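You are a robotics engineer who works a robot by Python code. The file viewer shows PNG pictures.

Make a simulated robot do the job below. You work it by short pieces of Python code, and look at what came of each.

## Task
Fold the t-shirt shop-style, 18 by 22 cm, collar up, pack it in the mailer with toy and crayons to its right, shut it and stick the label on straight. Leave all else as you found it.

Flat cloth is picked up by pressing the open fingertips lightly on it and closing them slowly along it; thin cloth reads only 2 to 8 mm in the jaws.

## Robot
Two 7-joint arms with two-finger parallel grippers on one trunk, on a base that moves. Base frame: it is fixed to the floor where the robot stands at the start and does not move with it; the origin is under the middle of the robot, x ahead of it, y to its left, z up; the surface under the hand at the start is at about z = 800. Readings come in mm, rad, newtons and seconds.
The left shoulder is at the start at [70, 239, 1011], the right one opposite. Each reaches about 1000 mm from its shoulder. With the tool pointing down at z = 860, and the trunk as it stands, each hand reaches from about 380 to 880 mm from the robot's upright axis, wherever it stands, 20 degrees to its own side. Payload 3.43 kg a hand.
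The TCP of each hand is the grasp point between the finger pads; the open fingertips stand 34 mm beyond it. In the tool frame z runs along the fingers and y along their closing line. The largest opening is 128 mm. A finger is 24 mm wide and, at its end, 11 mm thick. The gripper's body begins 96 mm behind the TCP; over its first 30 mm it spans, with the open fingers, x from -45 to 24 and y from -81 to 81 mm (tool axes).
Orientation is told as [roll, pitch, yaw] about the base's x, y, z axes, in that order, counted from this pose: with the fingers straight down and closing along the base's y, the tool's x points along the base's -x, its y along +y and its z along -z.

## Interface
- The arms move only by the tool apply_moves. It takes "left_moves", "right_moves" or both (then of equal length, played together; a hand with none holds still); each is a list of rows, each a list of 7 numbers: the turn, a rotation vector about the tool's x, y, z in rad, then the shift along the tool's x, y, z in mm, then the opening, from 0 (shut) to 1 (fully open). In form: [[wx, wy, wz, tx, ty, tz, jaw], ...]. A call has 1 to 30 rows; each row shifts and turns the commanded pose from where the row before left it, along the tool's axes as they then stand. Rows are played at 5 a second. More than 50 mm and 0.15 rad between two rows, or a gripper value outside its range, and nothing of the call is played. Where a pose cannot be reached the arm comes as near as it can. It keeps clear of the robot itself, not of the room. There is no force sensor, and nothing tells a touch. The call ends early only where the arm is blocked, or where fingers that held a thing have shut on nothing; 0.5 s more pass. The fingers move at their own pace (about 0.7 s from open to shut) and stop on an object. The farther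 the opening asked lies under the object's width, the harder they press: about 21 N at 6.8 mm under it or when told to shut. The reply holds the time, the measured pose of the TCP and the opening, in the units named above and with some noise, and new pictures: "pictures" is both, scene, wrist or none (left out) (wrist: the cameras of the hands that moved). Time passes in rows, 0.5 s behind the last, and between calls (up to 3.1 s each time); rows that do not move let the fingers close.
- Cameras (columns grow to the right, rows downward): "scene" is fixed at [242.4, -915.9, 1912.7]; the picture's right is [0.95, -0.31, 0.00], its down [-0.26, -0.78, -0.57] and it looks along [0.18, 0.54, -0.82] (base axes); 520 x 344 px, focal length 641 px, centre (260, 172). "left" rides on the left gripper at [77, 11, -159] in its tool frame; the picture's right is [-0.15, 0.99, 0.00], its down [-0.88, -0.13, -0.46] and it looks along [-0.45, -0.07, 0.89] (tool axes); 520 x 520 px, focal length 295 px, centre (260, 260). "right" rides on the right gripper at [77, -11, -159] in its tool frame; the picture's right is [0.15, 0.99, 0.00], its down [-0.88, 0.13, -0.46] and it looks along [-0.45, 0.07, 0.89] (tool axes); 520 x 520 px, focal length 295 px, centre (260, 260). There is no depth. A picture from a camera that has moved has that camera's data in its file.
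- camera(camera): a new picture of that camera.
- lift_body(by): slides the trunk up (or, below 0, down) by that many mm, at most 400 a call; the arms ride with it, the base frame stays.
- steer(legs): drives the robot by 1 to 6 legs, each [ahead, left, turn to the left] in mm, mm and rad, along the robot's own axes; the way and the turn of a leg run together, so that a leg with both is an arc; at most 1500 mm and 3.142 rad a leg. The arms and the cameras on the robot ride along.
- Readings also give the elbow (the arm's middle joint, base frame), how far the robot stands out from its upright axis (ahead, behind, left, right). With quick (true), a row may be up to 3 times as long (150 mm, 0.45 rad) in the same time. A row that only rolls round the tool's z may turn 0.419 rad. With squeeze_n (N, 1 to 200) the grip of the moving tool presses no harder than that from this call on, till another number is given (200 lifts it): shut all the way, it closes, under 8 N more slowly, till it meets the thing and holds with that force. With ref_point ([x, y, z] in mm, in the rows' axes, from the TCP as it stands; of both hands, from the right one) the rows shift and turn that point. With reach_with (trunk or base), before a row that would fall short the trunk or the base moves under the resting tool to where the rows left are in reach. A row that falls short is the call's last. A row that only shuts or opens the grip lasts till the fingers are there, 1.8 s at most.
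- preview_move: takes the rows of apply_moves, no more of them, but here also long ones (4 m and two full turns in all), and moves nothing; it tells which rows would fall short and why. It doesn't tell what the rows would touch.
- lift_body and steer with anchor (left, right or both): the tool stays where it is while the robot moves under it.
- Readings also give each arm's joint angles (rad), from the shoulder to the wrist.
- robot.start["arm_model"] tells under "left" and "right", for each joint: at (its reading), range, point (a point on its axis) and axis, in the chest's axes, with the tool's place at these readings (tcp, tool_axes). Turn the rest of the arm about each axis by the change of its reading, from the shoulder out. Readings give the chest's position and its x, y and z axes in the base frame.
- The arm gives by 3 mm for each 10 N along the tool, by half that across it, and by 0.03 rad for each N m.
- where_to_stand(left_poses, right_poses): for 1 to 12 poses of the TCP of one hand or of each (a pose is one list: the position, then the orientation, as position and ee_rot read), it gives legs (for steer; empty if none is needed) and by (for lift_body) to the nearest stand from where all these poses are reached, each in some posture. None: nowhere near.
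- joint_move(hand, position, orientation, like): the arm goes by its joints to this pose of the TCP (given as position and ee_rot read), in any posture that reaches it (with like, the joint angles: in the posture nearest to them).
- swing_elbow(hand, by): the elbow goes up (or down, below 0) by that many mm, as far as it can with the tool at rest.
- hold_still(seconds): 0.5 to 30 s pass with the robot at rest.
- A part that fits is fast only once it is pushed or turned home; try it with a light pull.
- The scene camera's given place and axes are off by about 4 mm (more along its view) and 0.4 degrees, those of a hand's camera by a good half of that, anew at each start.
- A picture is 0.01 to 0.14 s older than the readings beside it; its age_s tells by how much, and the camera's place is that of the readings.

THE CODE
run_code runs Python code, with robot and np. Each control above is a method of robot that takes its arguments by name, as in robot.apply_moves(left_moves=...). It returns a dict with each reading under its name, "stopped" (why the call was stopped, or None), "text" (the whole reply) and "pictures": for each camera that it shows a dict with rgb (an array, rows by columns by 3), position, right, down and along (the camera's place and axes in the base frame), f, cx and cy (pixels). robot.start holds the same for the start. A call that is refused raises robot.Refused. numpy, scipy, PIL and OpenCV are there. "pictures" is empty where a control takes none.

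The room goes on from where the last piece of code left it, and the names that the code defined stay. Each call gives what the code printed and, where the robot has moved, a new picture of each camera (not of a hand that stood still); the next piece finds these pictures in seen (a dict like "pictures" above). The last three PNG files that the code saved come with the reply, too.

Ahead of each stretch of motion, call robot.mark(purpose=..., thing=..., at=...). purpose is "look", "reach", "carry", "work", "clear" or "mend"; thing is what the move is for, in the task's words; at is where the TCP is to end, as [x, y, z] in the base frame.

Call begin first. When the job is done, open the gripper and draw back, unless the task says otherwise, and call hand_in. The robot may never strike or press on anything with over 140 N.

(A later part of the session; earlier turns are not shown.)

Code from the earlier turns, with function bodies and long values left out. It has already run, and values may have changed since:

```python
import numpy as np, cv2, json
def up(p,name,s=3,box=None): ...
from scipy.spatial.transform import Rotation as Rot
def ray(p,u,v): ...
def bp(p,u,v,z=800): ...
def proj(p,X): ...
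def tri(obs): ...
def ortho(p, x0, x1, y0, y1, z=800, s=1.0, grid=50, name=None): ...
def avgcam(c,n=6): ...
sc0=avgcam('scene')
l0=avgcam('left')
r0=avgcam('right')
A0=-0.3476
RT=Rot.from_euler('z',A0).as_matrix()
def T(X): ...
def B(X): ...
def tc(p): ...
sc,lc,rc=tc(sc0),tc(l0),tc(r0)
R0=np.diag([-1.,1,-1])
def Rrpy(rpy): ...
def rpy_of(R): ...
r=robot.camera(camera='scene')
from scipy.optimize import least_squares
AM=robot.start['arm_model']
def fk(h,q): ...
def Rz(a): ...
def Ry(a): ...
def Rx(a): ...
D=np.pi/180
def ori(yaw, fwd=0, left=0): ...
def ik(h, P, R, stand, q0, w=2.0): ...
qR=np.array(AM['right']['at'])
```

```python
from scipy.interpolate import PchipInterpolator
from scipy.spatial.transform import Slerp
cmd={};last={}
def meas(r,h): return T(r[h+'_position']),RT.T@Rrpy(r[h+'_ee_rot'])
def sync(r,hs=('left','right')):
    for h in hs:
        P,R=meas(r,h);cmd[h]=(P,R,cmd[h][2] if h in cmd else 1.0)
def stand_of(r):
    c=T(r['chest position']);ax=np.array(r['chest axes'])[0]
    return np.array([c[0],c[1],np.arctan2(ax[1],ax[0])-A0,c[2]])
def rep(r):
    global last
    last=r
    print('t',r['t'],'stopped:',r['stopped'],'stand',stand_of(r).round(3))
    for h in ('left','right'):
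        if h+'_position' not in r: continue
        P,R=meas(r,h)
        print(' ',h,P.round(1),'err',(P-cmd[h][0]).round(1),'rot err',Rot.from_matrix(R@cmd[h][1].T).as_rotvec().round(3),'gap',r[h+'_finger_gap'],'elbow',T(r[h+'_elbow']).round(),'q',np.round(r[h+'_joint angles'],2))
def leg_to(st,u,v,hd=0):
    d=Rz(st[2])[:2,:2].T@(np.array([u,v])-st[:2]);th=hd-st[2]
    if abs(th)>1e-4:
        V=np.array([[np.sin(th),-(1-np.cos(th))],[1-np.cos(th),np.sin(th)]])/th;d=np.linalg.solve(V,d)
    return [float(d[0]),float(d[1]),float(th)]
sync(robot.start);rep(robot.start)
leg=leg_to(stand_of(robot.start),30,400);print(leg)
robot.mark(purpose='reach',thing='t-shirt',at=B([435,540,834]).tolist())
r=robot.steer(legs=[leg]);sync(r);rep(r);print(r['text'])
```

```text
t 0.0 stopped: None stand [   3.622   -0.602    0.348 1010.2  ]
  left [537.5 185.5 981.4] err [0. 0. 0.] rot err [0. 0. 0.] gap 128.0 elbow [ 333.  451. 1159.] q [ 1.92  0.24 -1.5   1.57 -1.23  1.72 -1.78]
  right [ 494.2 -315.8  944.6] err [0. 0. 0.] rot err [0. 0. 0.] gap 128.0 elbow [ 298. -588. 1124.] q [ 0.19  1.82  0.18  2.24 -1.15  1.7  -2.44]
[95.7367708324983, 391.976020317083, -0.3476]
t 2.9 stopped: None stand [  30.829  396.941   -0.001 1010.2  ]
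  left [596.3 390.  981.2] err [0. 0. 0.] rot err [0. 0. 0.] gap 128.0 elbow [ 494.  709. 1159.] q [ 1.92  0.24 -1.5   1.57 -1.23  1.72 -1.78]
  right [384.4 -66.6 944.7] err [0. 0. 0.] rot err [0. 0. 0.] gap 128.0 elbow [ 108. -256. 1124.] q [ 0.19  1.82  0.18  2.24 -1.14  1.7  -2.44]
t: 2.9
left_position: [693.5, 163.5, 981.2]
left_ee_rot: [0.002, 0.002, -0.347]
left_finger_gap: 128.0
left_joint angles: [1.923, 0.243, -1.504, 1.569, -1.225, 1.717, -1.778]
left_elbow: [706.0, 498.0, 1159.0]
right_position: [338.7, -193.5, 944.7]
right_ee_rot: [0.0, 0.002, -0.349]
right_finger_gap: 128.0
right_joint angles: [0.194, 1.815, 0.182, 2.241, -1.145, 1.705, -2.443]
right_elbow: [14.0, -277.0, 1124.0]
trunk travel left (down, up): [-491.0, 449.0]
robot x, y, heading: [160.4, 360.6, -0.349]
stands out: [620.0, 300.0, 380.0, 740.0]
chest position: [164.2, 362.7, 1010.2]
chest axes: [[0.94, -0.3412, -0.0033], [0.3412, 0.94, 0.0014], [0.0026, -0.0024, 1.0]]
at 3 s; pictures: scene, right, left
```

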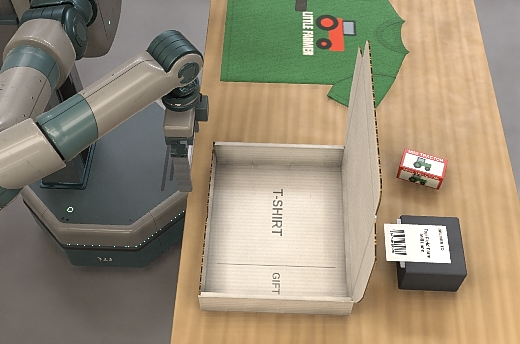

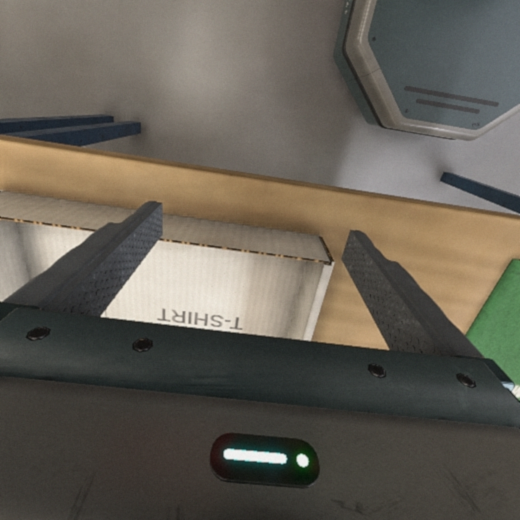

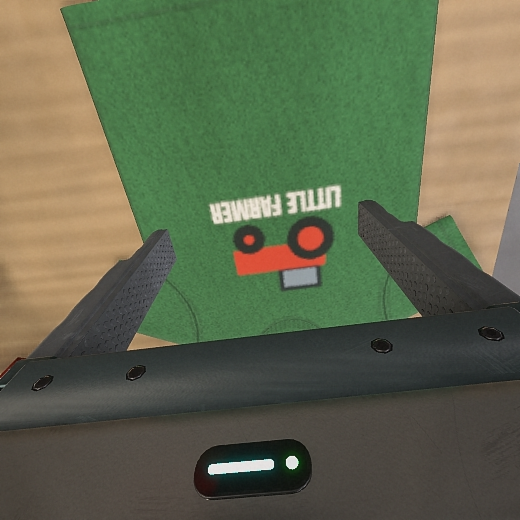

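```python
sc1,l1,r1=[tc(avgcam(c)) for c in ('scene','left','right')]
ortho(l1,350,950,100,800,s=1.5,name='o1.png');ortho(r1,300,800,-500,400,z=864,s=1.3,name='o2.png');up(sc1,'a.png',3)
print('table leg feet',bp(r1,141,128,0),bp(r1,443,178,0))
```

```text
table leg feet [ 423.354 -473.535    0.   ] [432.443 619.084   0.   ]
at 3 s; pictures: o1.png, o2.png, a.png
```

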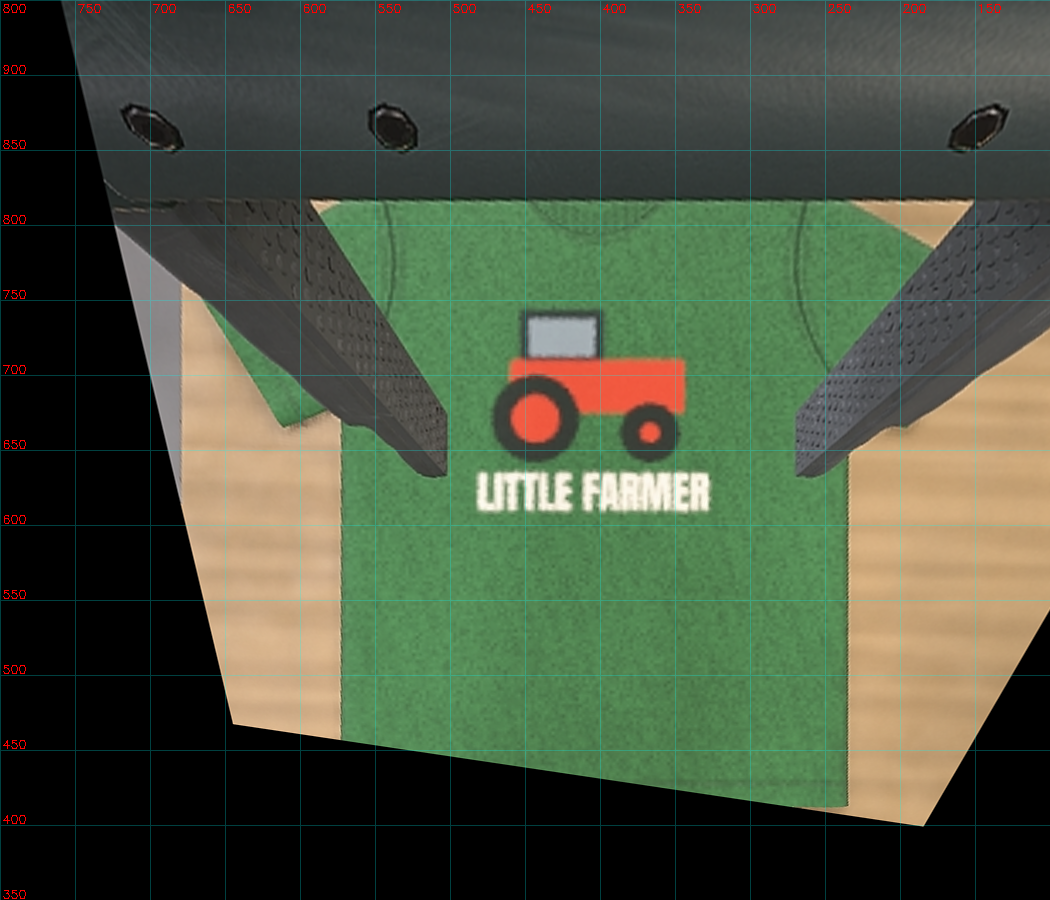

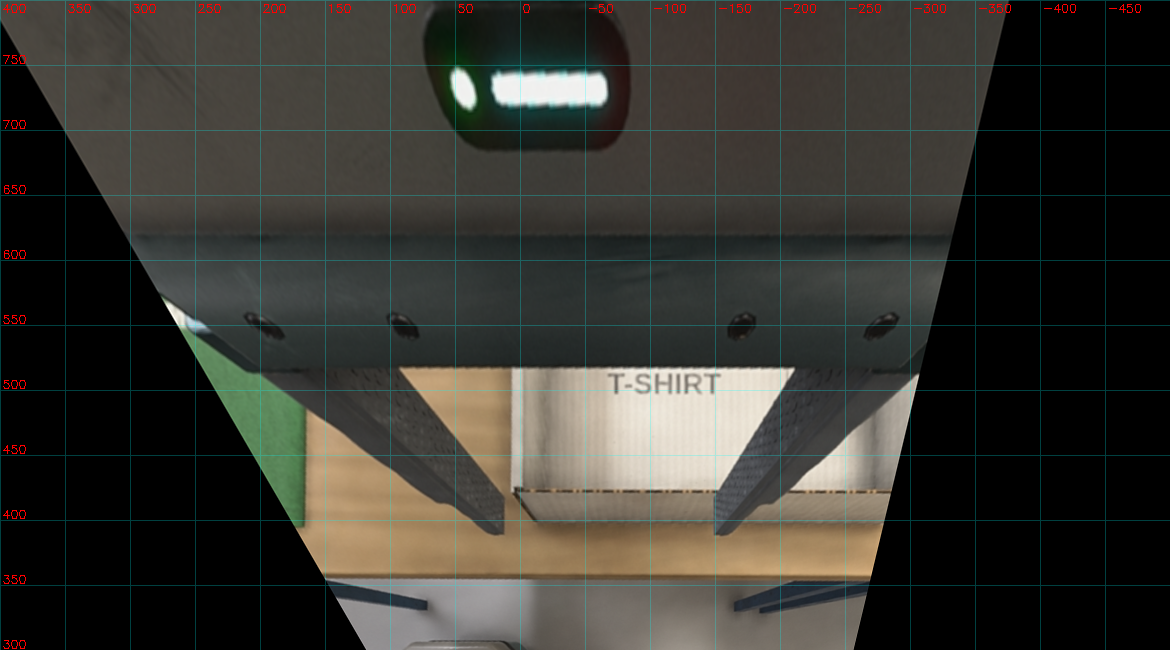

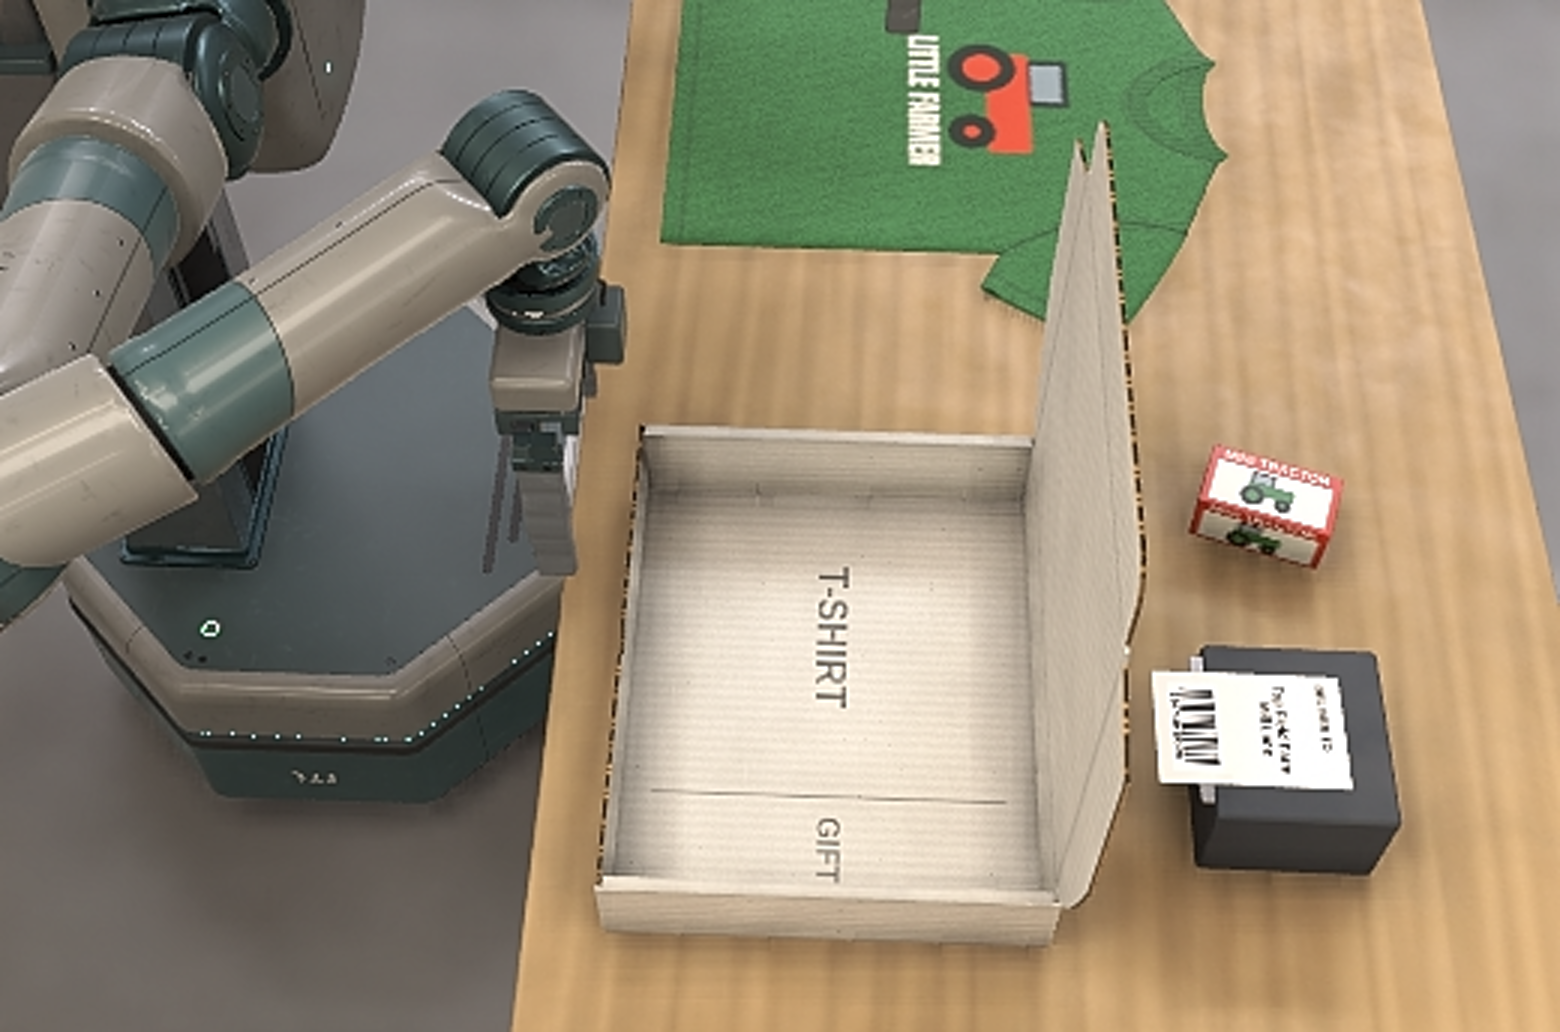

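```python
def rows_for(start,poses):
    P0,R_=start[0],start[1];out=[]
    for P,R,j in poses:
        out.append([*Rot.from_matrix(R_.T@R).as_rotvec(),*(R_.T@(np.array(P,float)-P0)),float(np.clip(j,0,1))]);P0,R_=np.array(P,float),R
    return [[float(x) for x in r_] for r_ in out]
def path(start,keys,smooth=True):
    # keys: (P,R,jaw,nrows); None keeps the value
    Ps=[np.array(start[0],float)];Rs=[start[1]];Js=[start[2]];ts=[0]
    for P,R,j,n in keys:
        Ps.append(Ps[-1] if P is None else np.array(P,float));Rs.append(Rs[-1] if R is None else R);Js.append(Js[-1] if j is None else j);ts.append(ts[-1]+n)
    t=np.arange(1,ts[-1]+1)
    Pp=PchipInterpolator(ts,Ps)(t) if smooth and len(ts)>2 else np.stack([np.interp(t,ts,np.array(Ps)[:,k]) for k in range(3)],1)
    Rr=Slerp(ts,Rot.from_matrix(Rs))(t).as_matrix();Jj=np.interp(t,ts,Js)
    return list(zip(Pp,Rr,Jj))
def chk(rows):
    a=np.array(rows);return np.linalg.norm(a[:,3:6],axis=1).max().round(1),np.linalg.norm(a[:,:3],axis=1).max().round(3)
def prev(L=None,Rr=None,dz=0,du=0,dv=0):
    kw={}
    for h,p in (('left',L),('right',Rr)):
        if p is not None: kw[h+'_moves']=rows_for(cmd[h],[(np.array(a,float)-[du,dv,dz],b,c) for a,b,c in p])
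    print({k:(len(v),chk(v)) for k,v in kw.items()},robot.preview_move(**kw)['text'])
def play(L=None,Rr=None,pictures=None,**k):
    n=len(L if L is not None else Rr);nch=int(np.ceil(n/30));sz=int(np.ceil(n/nch))
    for i in range(0,n,sz):
        kw=dict(k)
        for h,p in (('left',L),('right',Rr)):
            if p is not None: kw[h+'_moves']=rows_for(cmd[h],p[i:i+sz])
        if pictures and i+sz>=n: kw['pictures']=pictures
        r=robot.apply_moves(**kw)
        for h,p in (('left',L),('right',Rr)):
            if p is not None: cmd[h]=p[min(i+sz,n)-1]
        if r['stopped']:
            rep(r);print(r['text'][:600]);sync(r);return r
    rep(r);return r
G=lambda mm: mm/128
for dz in [0,100,200,300]:
    seqs={}
    for h,s in (('left',1),('right',-1)):
        y=90*s
        seqs[h]=[((440,404+145*s,900),ori(y),.4),((440,404+145*s,834),ori(y),.4),((440,404+145*s,1000),ori(y,5),0),((430,404+145*s,1150),ori(y,20),0),((410,404+145*s,1270),ori(y,35),0),((550,385+145*s,1130),ori(y,25),0),((700,385+145*s,980),ori(y,15),0),((840,385+145*s,840),ori(y,10),0)]
    print(dz);prev(seqs['left'],seqs['right'],dz=dz)
```

```text
0
{'left_moves': (8, (np.float64(237.3), np.float64(1.57))), 'right_moves': (8, (np.float64(333.3), np.float64(1.569)))} right hand would fall short: row 7, 8 (row 7: joint 1, 2 at its end (1 is at the shoulder); short by 38.0 mm and 0.035 rad; another posture of the arm reaches the last pose; with reach_with the robot looks for a place from which the rows are in reach)
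100
{'left_moves': (8, (np.float64(287.3), np.float64(1.57))), 'right_moves': (8, (np.float64(360.6), np.float64(1.569)))} right hand would fall short: row 2, 7, 8 (row 2: joint 1, 2 at its end (1 is at the shoulder); short by 40.0 mm and 0.0 rad; another posture of the arm reaches the last pose; with reach_with the robot looks for a place from which the rows are in reach)
200
{'left_moves': (8, (np.float64(358.9), np.float64(1.57))), 'right_moves': (8, (np.float64(411.0), np.float64(1.569)))} right hand would fall short: row 1, 2, 3, 7, 8 (row 1: joint 1, 2 at its end (1 is at the shoulder); short by 37.0 mm and 0.14 rad; another posture of the arm reaches the last pose; with reach_with the robot looks for a place from which the rows are in reach)
300
{'left_moves': (8, (np.float64(441.6), np.float64(1.57))), 'right_moves': (8, (np.float64(477.4), np.float64(1.569)))} left hand would fall short: row 4, 5, 6 (row 4: joint 4 at its end (1 is at the shoulder); short by 99.0 mm and 0.192 rad; another posture of the arm reaches the last pose; with reach_with the robot looks for a place from which the rows are in reach)
right hand would fall short: row 1, 2, 3, 4, 5, 6, 7, 8 (row 1: joint 1, 2 at its end (1 is at the shoulder); short by 99.0 mm and 0.314 rad; another posture of the arm reaches the last pose; with reach_with the robot looks for a place from which the rows are in reach)
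at 3 s; pictures: scene
```

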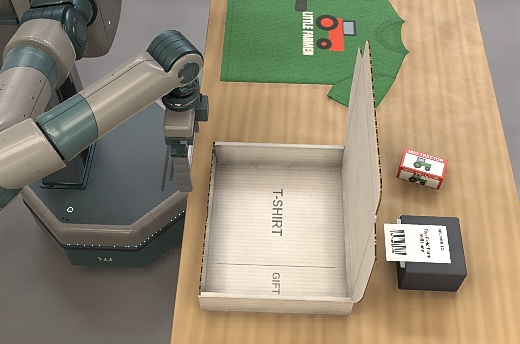

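```python
st=stand_of(last)
def fkT(h,q,st):
    C=np.array([st[0],st[1],st[3]]);Rc=Rz(st[2]);a,b,p=fk(h,q);return Rc@a+C,Rc@b,p@Rc.T+C
qR=np.array(last['right_joint angles']);qL=np.array(last['left_joint angles'])
print(fkT('right',qR,st)[0],fkT('left',qL,st)[0])
for q0 in ([1.6,0.8,-1.5,2.2,-1.3,1.7,0],[2.0,0.8,-1.9,2.2,-1.2,1.5,0],[1.3,0.8,-1.2,2.2,-1.5,1.8,0]):
    q,e,pts=ik('right',(440,259,930),ori(-90),st,np.array(q0),w=5);print(q,e,pts[3])
    for s in np.linspace(0,1,11):
        P,R,p=fkT('right',qR+(q-qR)*s,st);print('   ',round(s,1),(P+34*R[:,2]).round(),R[:,2].round(2),p[3].round(),p[5].round())
```

```text
[381.727 -64.737 949.29 ] [592.798 391.182 984.608]
[ 1.82   0.649 -1.362  2.277 -1.18   1.706  0.105] 0.03297527712266831 [ 444.821  -74.212 1108.297]
    0.0 [382. -65. 915.] [ 0.01 -0.   -1.  ] [ 107. -255. 1125.] [ 380.  -64. 1185.]
    0.1 [384. -51. 892.] [ 0.02  0.11 -0.99] [ 108. -265. 1075.] [ 379.  -81. 1160.]
    0.2 [393. -25. 872.] [ 0.02  0.22 -0.98] [ 125. -269. 1029.] [ 387.  -84. 1135.]
    0.3 [406.  10. 859.] [ 0.01  0.3  -0.95] [ 156. -266.  990.] [ 403.  -72. 1116.]
    0.4 [420.  52. 853.] [-0.01  0.36 -0.93] [ 198. -256.  963.] [ 422.  -47. 1104.]
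    0.5 [432.  96. 854.] [-0.04  0.39 -0.92] [ 247. -239.  950.] [ 443.   -9. 1102.]
    0.6 [440. 141. 860.] [-0.07  0.38 -0.92] [ 299. -216.  953.] [ 459.   38. 1109.]
    0.7 [444. 182. 869.] [-0.09  0.33 -0.94] [ 348. -187.  973.] [ 468.   91. 1122.]
    0.8 [443. 217. 879.] [-0.09  0.25 -0.96] [ 392. -154. 1007.] [ 467.  148. 1139.]
    0.9 [441. 243. 888.] [-0.06  0.14 -0.99] [ 425. -116. 1053.] [ 457.  205. 1154.]
    1.0 [440. 259. 896.] [-0.  0. -1.] [ 445.  -74. 1108.] [ 440.  259. 1166.]
[ 2.117  0.656 -1.723  2.277 -1.116  1.441 -0.014] 0.01806047557036823 [ 406.197  -76.198 1195.165]
    0.0 [382. -65. 915.] [ 0.01 -0.   -1.  ] [ 107. -255. 1125.] [ 380.  -64. 1185.]
    0.1 [387. -46. 891.] [ 0.03  0.14 -0.99] [ 107. -265. 1075.] [ 379.  -83. 1158.]
    0.2 [399. -14. 872.] [ 0.04  0.26 -0.96] [ 125. -269. 1029.] [ 388.  -84. 1132.]
    0.3 [415.  29. 861.] [ 0.03  0.36 -0.93] [ 158. -266.  993.] [ 406.  -69. 1112.]
    0.4 [430.  78. 859.] [ 0.01  0.43 -0.9 ] [ 204. -255.  972.] [ 428.  -38. 1102.]
    0.5 [440. 128. 864.] [-0.03  0.46 -0.89] [ 256. -238.  968.] [ 449.    5. 1103.]
    0.6 [445. 176. 872.] [-0.07  0.44 -0.89] [ 307. -215.  984.] [ 463.   56. 1113.]
    0.7 [444. 216. 880.] [-0.09  0.39 -0.92] [ 353. -186. 1018.] [ 469.  112. 1128.]
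    0.8 [440. 245. 887.] [-0.09  0.29 -0.95] [ 387. -153. 1068.] [ 465.  167. 1144.]
    0.9 [438. 259. 891.] [-0.06  0.16 -0.99] [ 406. -116. 1128.] [ 455.  217. 1157.]
    1.0 [440. 259. 896.] [-0.  0. -1.] [ 406.  -76. 1195.] [ 440.  259. 1166.]
[ 1.626  0.595 -1.121  2.277 -1.207  1.896  0.182] 0.06003002751020746 [ 467.178  -56.601 1047.37 ]
    0.0 [382. -65. 915.] [ 0.01 -0.   -1.  ] [ 107. -255. 1125.] [ 380.  -64. 1185.]
    0.1 [382. -53. 892.] [ 0.01  0.1  -0.99] [ 110. -266. 1074.] [ 380.  -81. 1160.]
    0.2 [388. -30. 871.] [ 0.    0.2  -0.98] [ 127. -269. 1025.] [ 387.  -84. 1136.]
    0.3 [399.   2. 856.] [-0.01  0.28 -0.96] [ 158. -265.  983.] [ 402.  -73. 1116.]
    0.4 [412.  40. 848.] [-0.03  0.33 -0.94] [ 199. -254.  952.] [ 421.  -49. 1103.]
    0.5 [424.  81. 847.] [-0.06  0.35 -0.93] [ 247. -236.  933.] [ 441.  -14. 1099.]
    0.6 [434. 124. 852.] [-0.09  0.34 -0.93] [ 299. -211.  928.] [ 458.   31. 1104.]
    0.7 [440. 165. 861.] [-0.1   0.3  -0.95] [ 351. -180.  939.] [ 468.   83. 1117.]
    0.8 [442. 202. 872.] [-0.1   0.23 -0.97] [ 399. -143.  964.] [ 469.  141. 1133.]
    0.9 [442. 234. 884.] [-0.06  0.12 -0.99] [ 438. -102. 1001.] [ 459.  200. 1151.]
    1.0 [440. 259. 896.] [ 0.  0. -1.] [ 467.  -57. 1047.] [ 440.  259. 1166.]
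at 3 s; pictures: none, as the robot has not moved
```

```python
st2=st+[0,0,0,100]
qt,e,pts=ik('right',(440,259,930),ori(-90),st2,np.array([1.7,0.7,-1.6,2.25,-1.3,1.5,0]),w=5);print(qt,e,pts[3])
zs=[]
for s in np.linspace(0,1,11):
    P,R,p=fkT('right',qR+(qt-qR)*s,st2);print('   ',round(s,1),(P+34*R[:,2]).round(),p[3].round())
```

```text
[ 1.753  0.663 -1.603  2.363 -1.409  1.523  0.122] 0.03188887871525613 [ 449.009  -78.886 1176.731]
    0.0 [ 382.  -65. 1015.] [ 107. -255. 1225.]
    0.1 [385. -52. 982.] [ 109. -265. 1175.]
    0.2 [395. -25. 953.] [ 125. -269. 1128.]
    0.3 [408.  13. 929.] [ 155. -266. 1088.]
    0.4 [422.  58. 914.] [ 196. -256. 1059.]
    0.5 [433. 106. 905.] [ 243. -239. 1043.]
    0.6 [440. 154. 901.] [ 294. -216. 1042.]
    0.7 [442. 196. 900.] [ 344. -188. 1057.]
    0.8 [441. 230. 899.] [ 389. -155. 1085.]
    0.9 [439. 251. 898.] [ 425. -119. 1126.]
    1.0 [440. 259. 896.] [ 449.  -79. 1177.]
at 3 s; pictures: none, as the robot has not moved
```

```python
robot.mark(purpose='reach',thing='t-shirt hem',at=B([440,259,834]).tolist())
r=robot.lift_body(by=100);sync(r)
r=robot.joint_move(hand='right',position=B([440,259,930]).tolist(),orientation=rpy_of(RT@ori(-90)).tolist(),like=qt.tolist());sync(r);rep(r)
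L=path(cmd['left'],[((440,549,890),ori(90),G(50),12)])
Rr=path(cmd['right'],[((440,259,890),ori(-90),G(50),12)])
r=play(L,Rr)
```

```text
t 10.3 stopped: None stand [  32.205  397.546   -0.001 1110.   ]
  left [ 596.5  389.8 1081.3] err [0. 0. 0.] rot err [0. 0. 0.] gap 128.0 elbow [ 494.  709. 1259.] q [ 1.92  0.24 -1.5   1.57 -1.23  1.72 -1.78]
  right [439.8 258.9 930.2] err [0. 0. 0.] rot err [0. 0. 0.] gap 128.0 elbow [ 452.  -78. 1168.] q [ 1.73  0.66 -1.56  2.38 -1.41  1.56  0.14]
t 14.0 stopped: None stand [  31.804  398.359   -0.001 1109.1  ]
  left [438.9 548.8 890.5] err [-1.1 -0.2  0.5] rot err [-0.002  0.    -0.   ] gap 49.9 elbow [ 441.  881. 1195.] q [ 1.84  0.68 -1.82  2.4  -1.49  1.36  0.12]
  right [440.1 259.2 889.5] err [ 0.1  0.2 -0.5] rot err [0.003 0.004 0.   ] gap 49.9 elbow [ 454.  -79. 1138.] q [ 1.65  0.66 -1.61  2.38 -1.52  1.53  0.15]
at 14 s; pictures: scene, right, left
```

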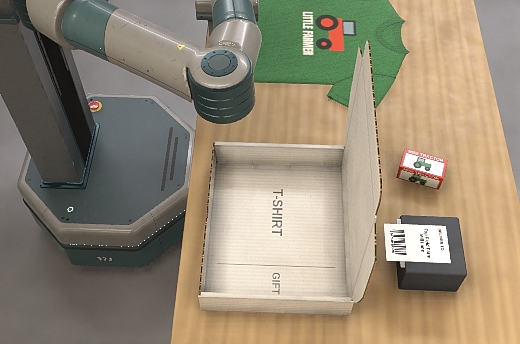

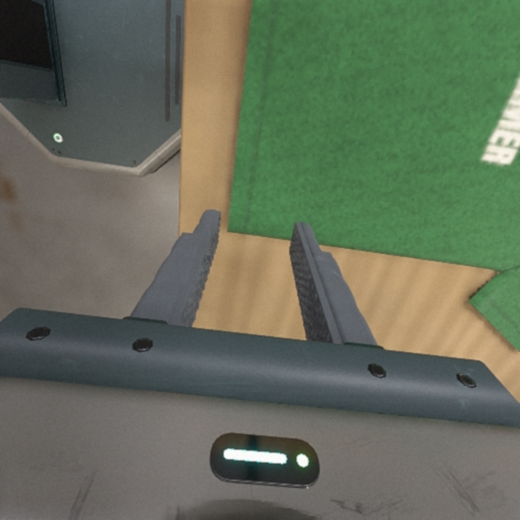

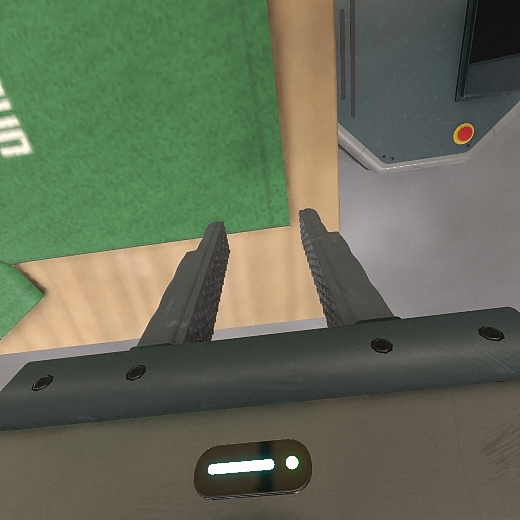

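```python
l2,r2=[tc(avgcam(c)) for c in ('left','right')]
print('R hem corner',bp(r2,228,232,802),tri([(r2,228,232),(lc,675/2,141/2),(l1,62,9)]))
print('L hem corner',bp(l2,290,225,802))
print('R sleeve low',tri([(r2,470,297),(lc,502/2,562/2),(sc,981/3,288/3)]))
print('L sleeve low',tri([(l2,45,294),(l1,450,215)]))
def tipmarks(p,h,gap,im=None):
    im=cv2.resize(p['rgb'],None,fx=3,fy=3,interpolation=cv2.INTER_CUBIC)
    P,R=meas(last,h)
    for s in (-1,1):
        for x in (-12,12):
            for y in (gap/2,gap/2+11):
                u,v=proj(p,P+R@[x,s*y,34]);cv2.circle(im,(int(u*3),int(v*3)),2,(255,0,0),-1)
    return im
a=tipmarks(l2,'left',50)[540:900,480:1080];b=tipmarks(r2,'right',50)[540:900,480:1080]
up(np.vstack([a,b]),'a.png',2)
```

```text
R hem corner [414.507 233.786 802.   ] (array([414.24 , 236.758, 804.693]), [array([-0.2, -2. ]), array([-0.3,  0.6]), array([-2.1,  0.1])])
L hem corner [414.081 566.987 802.   ]
R sleeve low (array([664.391, 199.012, 799.521]), [array([1.6, 0.1]), array([-0.1, -1. ]), array([ 0., -0.])])
L sleeve low (array([660.766, 603.646, 807.703]), [array([-0.2,  2.5]), array([-2.4, -0.4])])
at 14 s; pictures: a.png
```

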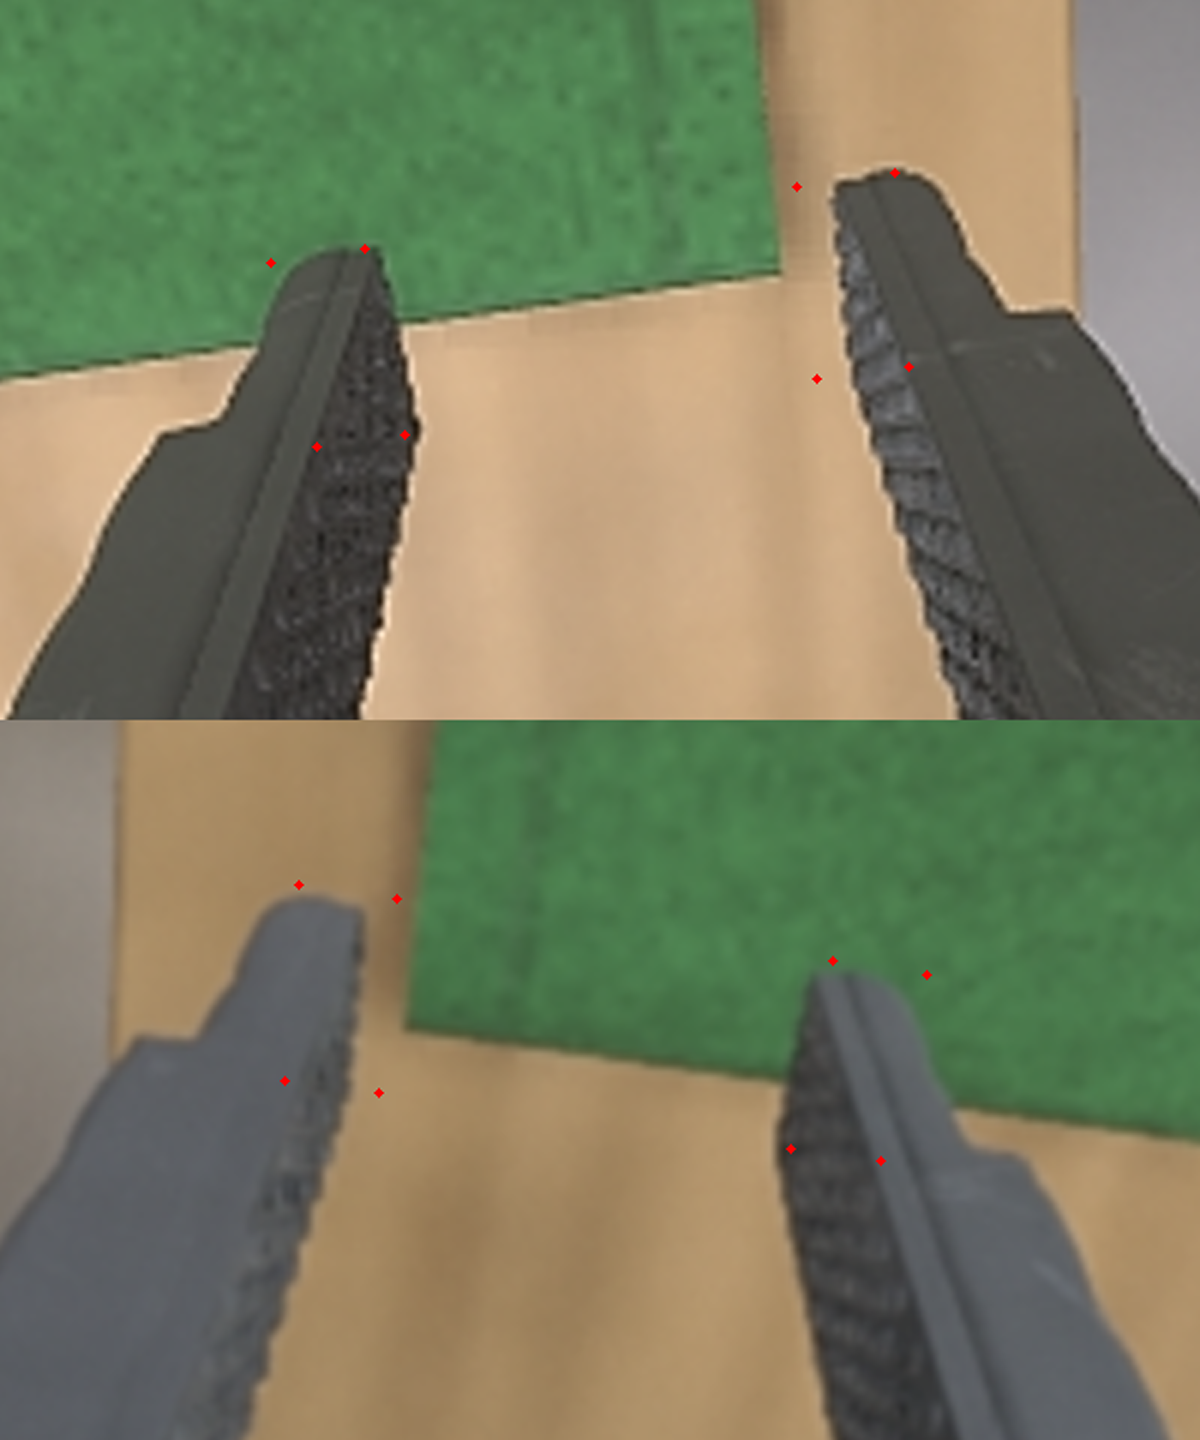

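```python
def toolcam(p,r,h):
    P,R=meas(r,h);q=dict(p);q['position']=R.T@(p['position']-P)
    for k in ['right','down','along']: q[k]=R.T@p[k]
    return q
TL=toolcam(l2,last,'left');TR=toolcam(r2,last,'right')
print(TL['position'],TR['position'])
def crop(p,c,n=20,s=12):
    im=p['rgb'][c[1]-n:c[1]+n,c[0]-n:c[0]+n];im=cv2.resize(im,None,fx=s,fy=s,interpolation=cv2.INTER_CUBIC).copy()
    for k in range(0,2*n,5):
        cv2.line(im,(k*s,0),(k*s,8),(255,0,0),1);cv2.putText(im,str(c[0]-n+k),(k*s,20),0,.35,(255,0,0),1)
        cv2.line(im,(0,k*s),(8,k*s),(255,0,0),1);cv2.putText(im,str(c[1]-n+k),(10,k*s+4),0,.35,(255,0,0),1)
    return im
up(np.vstack([np.hstack([crop(l0,(165,245)),crop(l0,(365,215))]),np.hstack([crop(r0,(155,215)),crop(r0,(350,245))])]),'a.png',1)
for n,c in (('L',TL),('R',TR)):
    for g in (64,25):
        print(n,g,[proj(c,[x,y,34]).round(1) for y in (-g,g) for x in (12,-12)])
```

```text
[  76.302   12.129 -159.448] [  75.49   -11.403 -158.93 ]
L 64 [array([166.1, 229.3]), array([175.6, 259.5]), array([351., 203.]), array([351.3, 235.9])]
L 25 [array([220.8, 221.5]), array([227.6, 252.5]), array([293. , 211.3]), array([296.2, 243.3])]
R 64 [array([168. , 201.7]), array([167.8, 234.8]), array([353.7, 228. ]), array([344.3, 258.5])]
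R 25 [array([226.3, 210. ]), array([223.1, 242.2]), array([298.8, 220.2]), array([292. , 251.4])]
at 14 s; pictures: a.png
```

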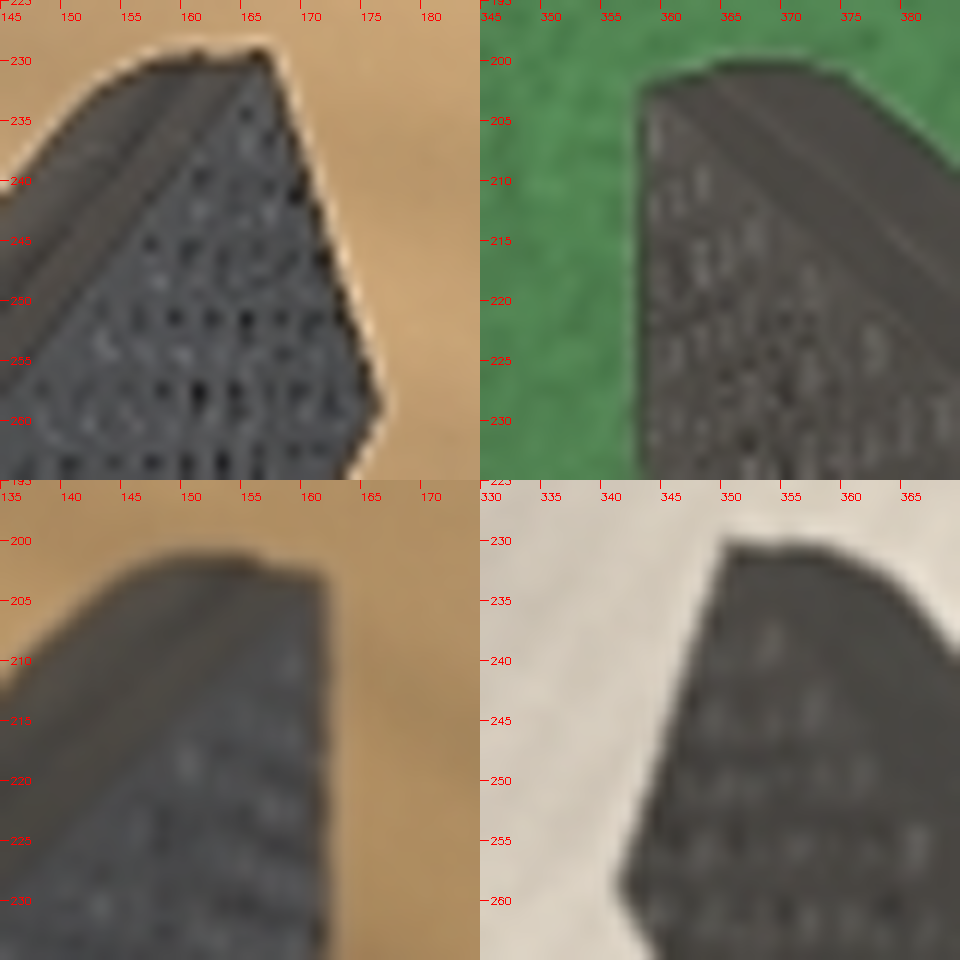

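```python
CORR={'left':np.array([0,-2.8,0]),'right':np.array([0,3.0,0])}
def cam(c,n=5):
    p=tc(avgcam(c,n))
    if c!='scene':
        p['position']=p['position']+meas(last,c)[1]@CORR[c]
    return p
def fix(p,r,h):
    p=dict(p);p['position']=p['position']+meas(r,h)[1]@CORR[h];return p
L=path(cmd['left'],[((448,546.5,846),None,None,3),((448,546.5,833),None,None,4)])
Rr=path(cmd['right'],[((448,254.5,846),None,None,3),((448,254.5,833),None,None,4)])
r=play(L,Rr)
```

```text
t 15.6 stopped: None stand [  30.728  398.394   -0.001 1110.1  ]
  left [447.1 546.8 836.5] err [-0.9  0.3  3.5] rot err [-0.002  0.    -0.   ] gap 49.9 elbow [ 453.  876. 1154.] q [ 1.72  0.66 -1.88  2.37 -1.64  1.34  0.13]
  right [447.6 255.1 836.2] err [-0.4  0.6  3.2] rot err [0.003 0.004 0.   ] gap 49.9 elbow [ 452.  -83. 1103.] q [ 1.56  0.67 -1.68  2.36 -1.66  1.49  0.12]
at 16 s; pictures: scene, right, left
```

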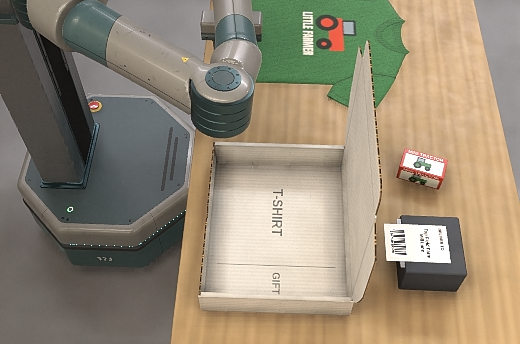

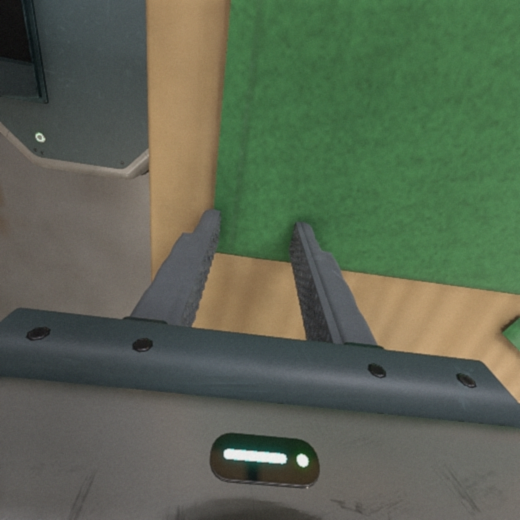

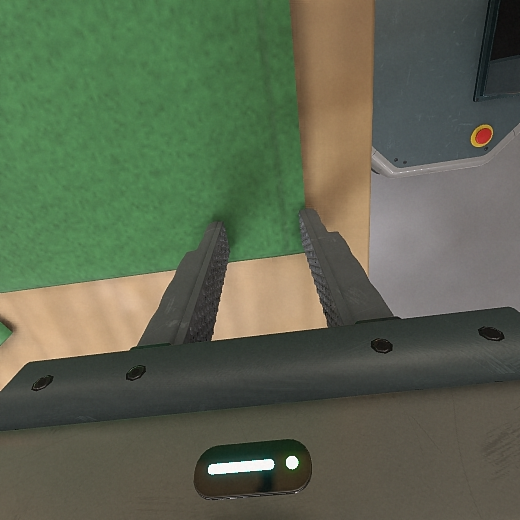

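```python
robot.mark(purpose='work',thing='t-shirt hem (pinch)',at=B([448,546.5,834.5]).tolist())
L=path(cmd['left'],[((448,546.5,834.3),None,G(44),1),(None,None,0,7),(None,None,0,1)])
Rr=path(cmd['right'],[((448,254.5,834.3),None,G(44),1),(None,None,0,7),(None,None,0,1)])
r=play(L,Rr)
```

```text
t 23.8 stopped: None stand [  30.762  398.3     -0.001 1109.8  ]
  left [446.4 546.6 836.6] err [-1.6  0.1  2.3] rot err [-0.005 -0.007 -0.   ] gap 6.4 elbow [ 452.  877. 1154.] q [ 1.72  0.66 -1.88  2.37 -1.65  1.33  0.13]
  right [447.6 255.8 836.4] err [-0.4  1.3  2.1] rot err [0.002 0.007 0.002] gap 7.0 elbow [ 454.  -81. 1103.] q [ 1.56  0.67 -1.68  2.35 -1.66  1.49  0.12]
at 24 s; pictures: scene, right, left
```

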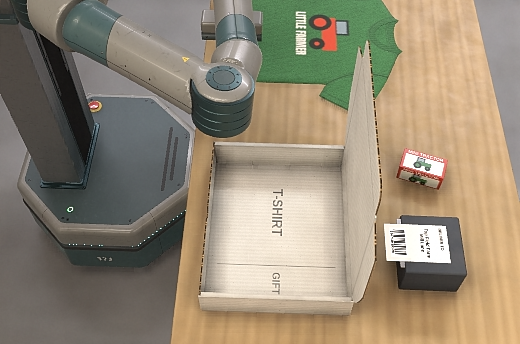

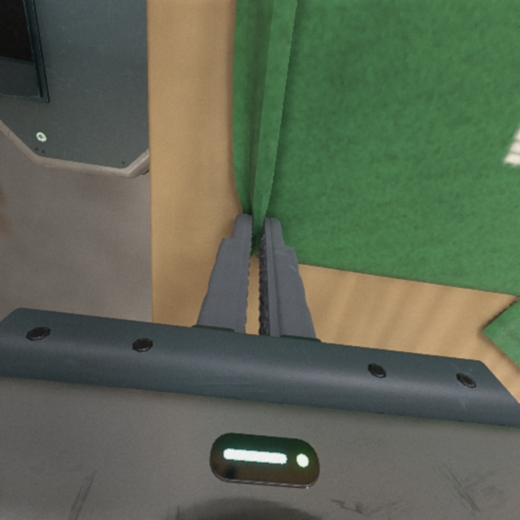

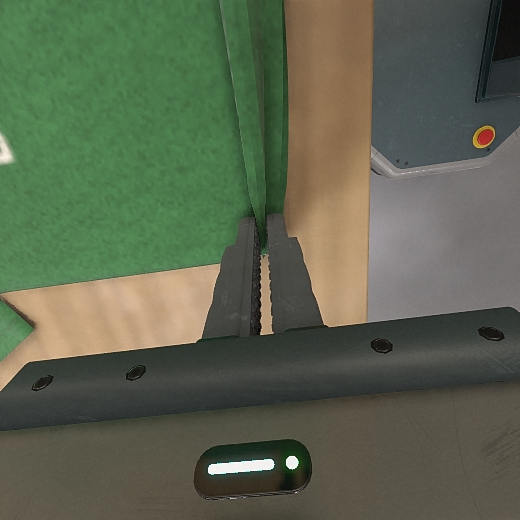

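```python
def both(keys,vc=400.5,w=146):
    out=[]
    for h,s in (('left',1),('right',-1)):
        out.append(path(cmd[h],[((u,(vc if v is None else v)+w*s,z),ori(90*s,f),j,n) for u,v,z,f,j,n in keys]))
    return out
L,Rr=both([(452,None,880,0,0,3),(455,None,1050,8,0,6),(440,None,1180,16,0,6),(415,None,1245,20,0,5)])
prev(L,Rr)
L2,R2=both([(452,None,880,0,0,1),(455,None,1050,8,0,1),(440,None,1180,16,0,1),(415,None,1245,20,0,1),(520,395,1150,15,0,1),(680,390,990,8,0,1),(800,385,850,0,0,1),(830,385,840,0,0,1)])
prev(L2,R2)
```

```text
{'left_moves': (20, (np.float64(31.7), np.float64(0.023))), 'right_moves': (20, (np.float64(31.7), np.float64(0.023)))} every row is in reach
{'left_moves': (8, (np.float64(226.3), np.float64(0.14))), 'right_moves': (8, (np.float64(226.3), np.float64(0.14)))} every row is in reach
at 24 s; pictures: scene
```

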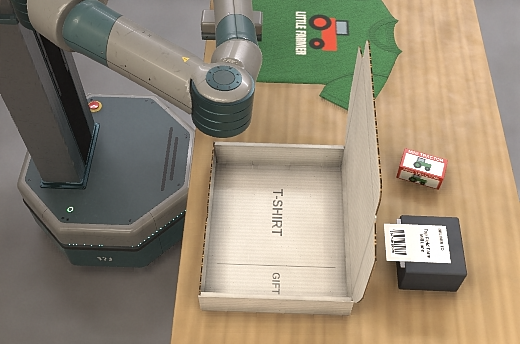

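```python
robot.mark(purpose='work',thing='t-shirt (turn face down)',at=B([415,546.5,1245]).tolist())
r=play(L,Rr)
```

```text
t 29.3 stopped: None stand [  30.634  398.36    -0.001 1110.3  ]
  left [ 413.3  546.9 1245.3] err [-1.7  0.4  0.3] rot err [-0.002 -0.002  0.001] gap 3.8 elbow [ 320.  876. 1391.] q [ 2.46  0.66 -1.43  2.13 -0.96  1.72 -0.02]
  right [ 414.9  254.3 1244.9] err [-0.1 -0.2 -0.1] rot err [0.004 0.002 0.003] gap 5.8 elbow [ 342.  -72. 1378.] q [ 2.38  0.64 -1.34  2.12 -0.98  1.78  0.02]
at 29 s; pictures: scene, right, left
```

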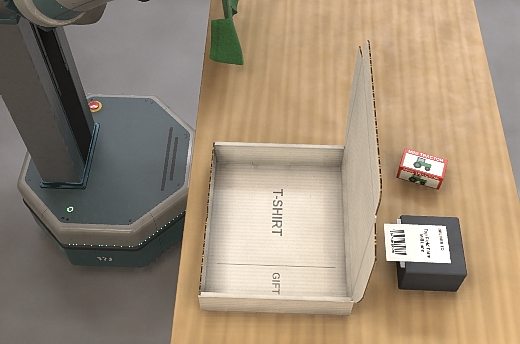

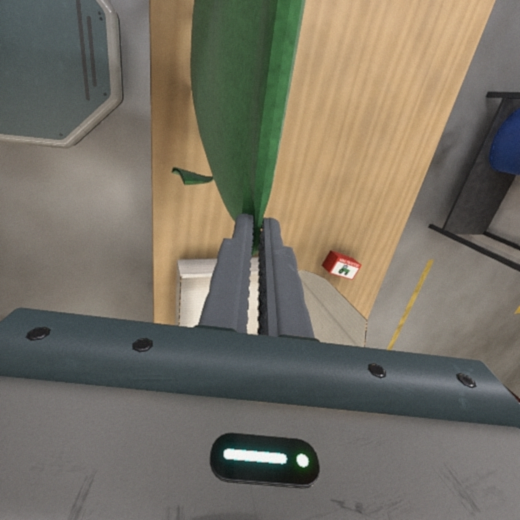

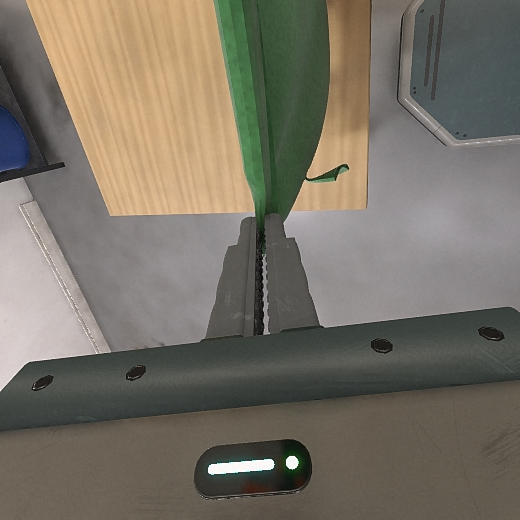

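```python
sc3,l3,r3=cam('scene'),cam('left'),cam('right')
up(sc3,'a.png',8,(180,0,280,100));up(l3,'b.png',5,(200,50,400,250));up(r3,'c.png',5,(130,50,330,250))
print(tri([(sc3,210,60),(r3,172,170)]))
for z in (800,830,860,900): print(z,bp(sc3,210,60,z),bp(sc3,243,64,z),bp(r3,172,170,z),bp(l3,349,166,z))
```

```text
(array([399.725, 222.547, 883.664]), [array([ 0., -0.]), array([-0.1,  0. ])])
800 [388.186 303.905 800.   ] [467.571 293.163 800.   ] [407.704 204.936 800.   ] [405.196 588.387 800.   ]
830 [392.276 274.72  830.   ] [469.521 264.268 830.   ] [404.891 211.26  830.   ] [402.404 582.444 830.   ]
860 [396.367 245.536 860.   ] [471.471 235.373 860.   ] [402.078 217.584 860.   ] [399.613 576.501 860.   ]
900 [401.821 206.623 900.   ] [474.071 196.846 900.   ] [398.327 226.015 900.   ] [395.89  568.577 900.   ]
at 31 s; pictures: a.png, b.png, c.png
```

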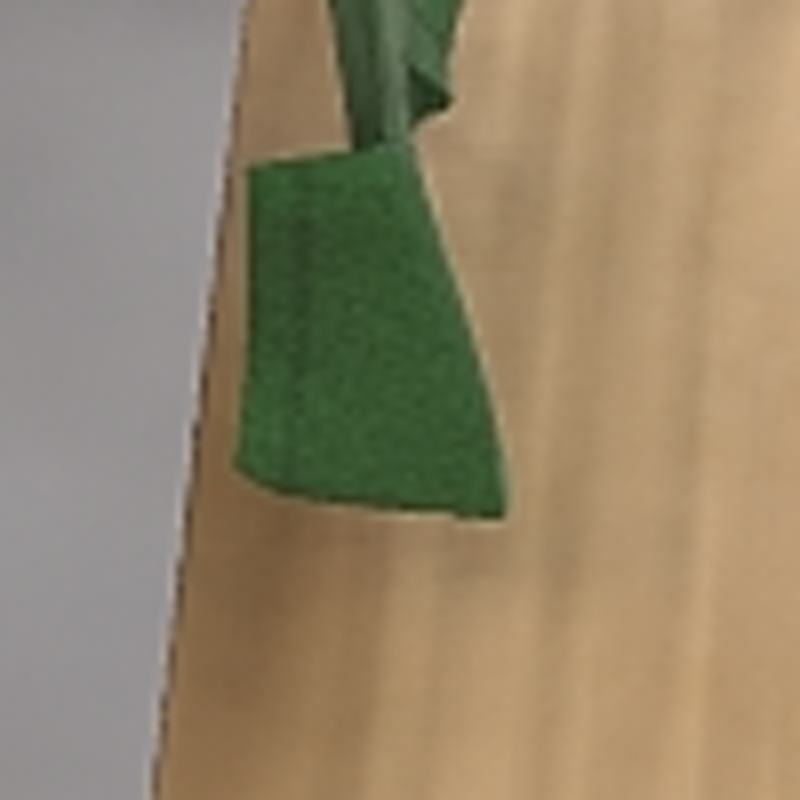

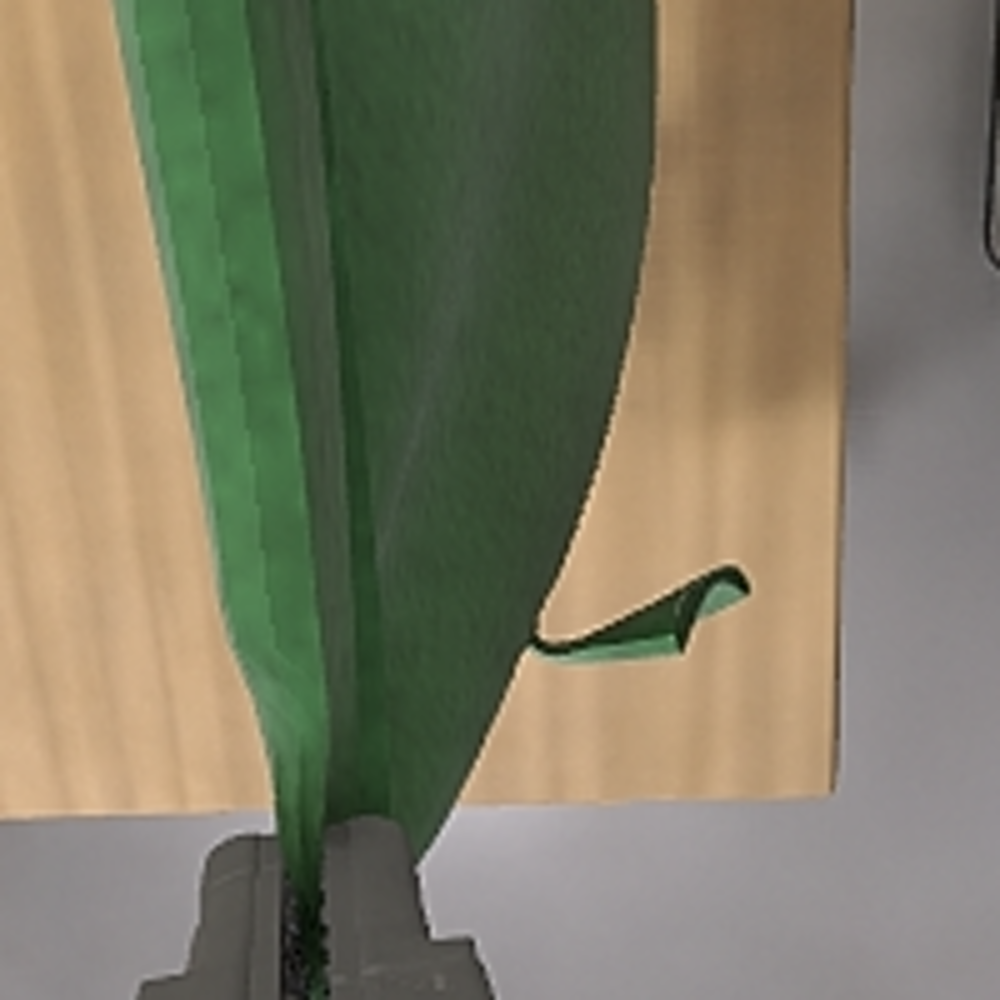

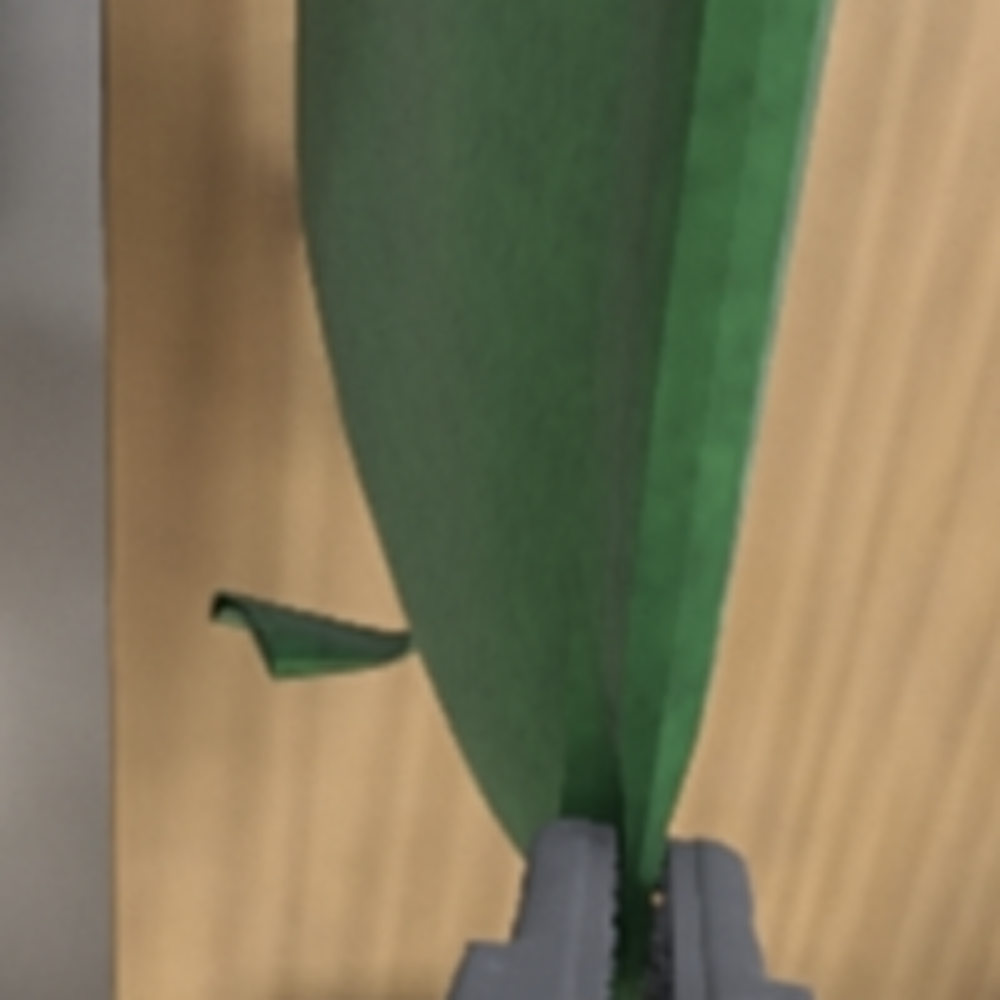

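```python
L,Rr=both([(378,None,1236,16,0,4),(402,None,1208,14,0,3),(480,None,1150,12,0,4),(620,None,1028,8,0,6),(750,None,905,3,0,6),(812,None,848,0,0,5)])
prev(L,Rr)
```

```text
{'left_moves': (28, (np.float64(32.5), np.float64(0.017))), 'right_moves': (28, (np.float64(32.5), np.float64(0.017)))} every row is in reach
at 31 s; pictures: scene
```

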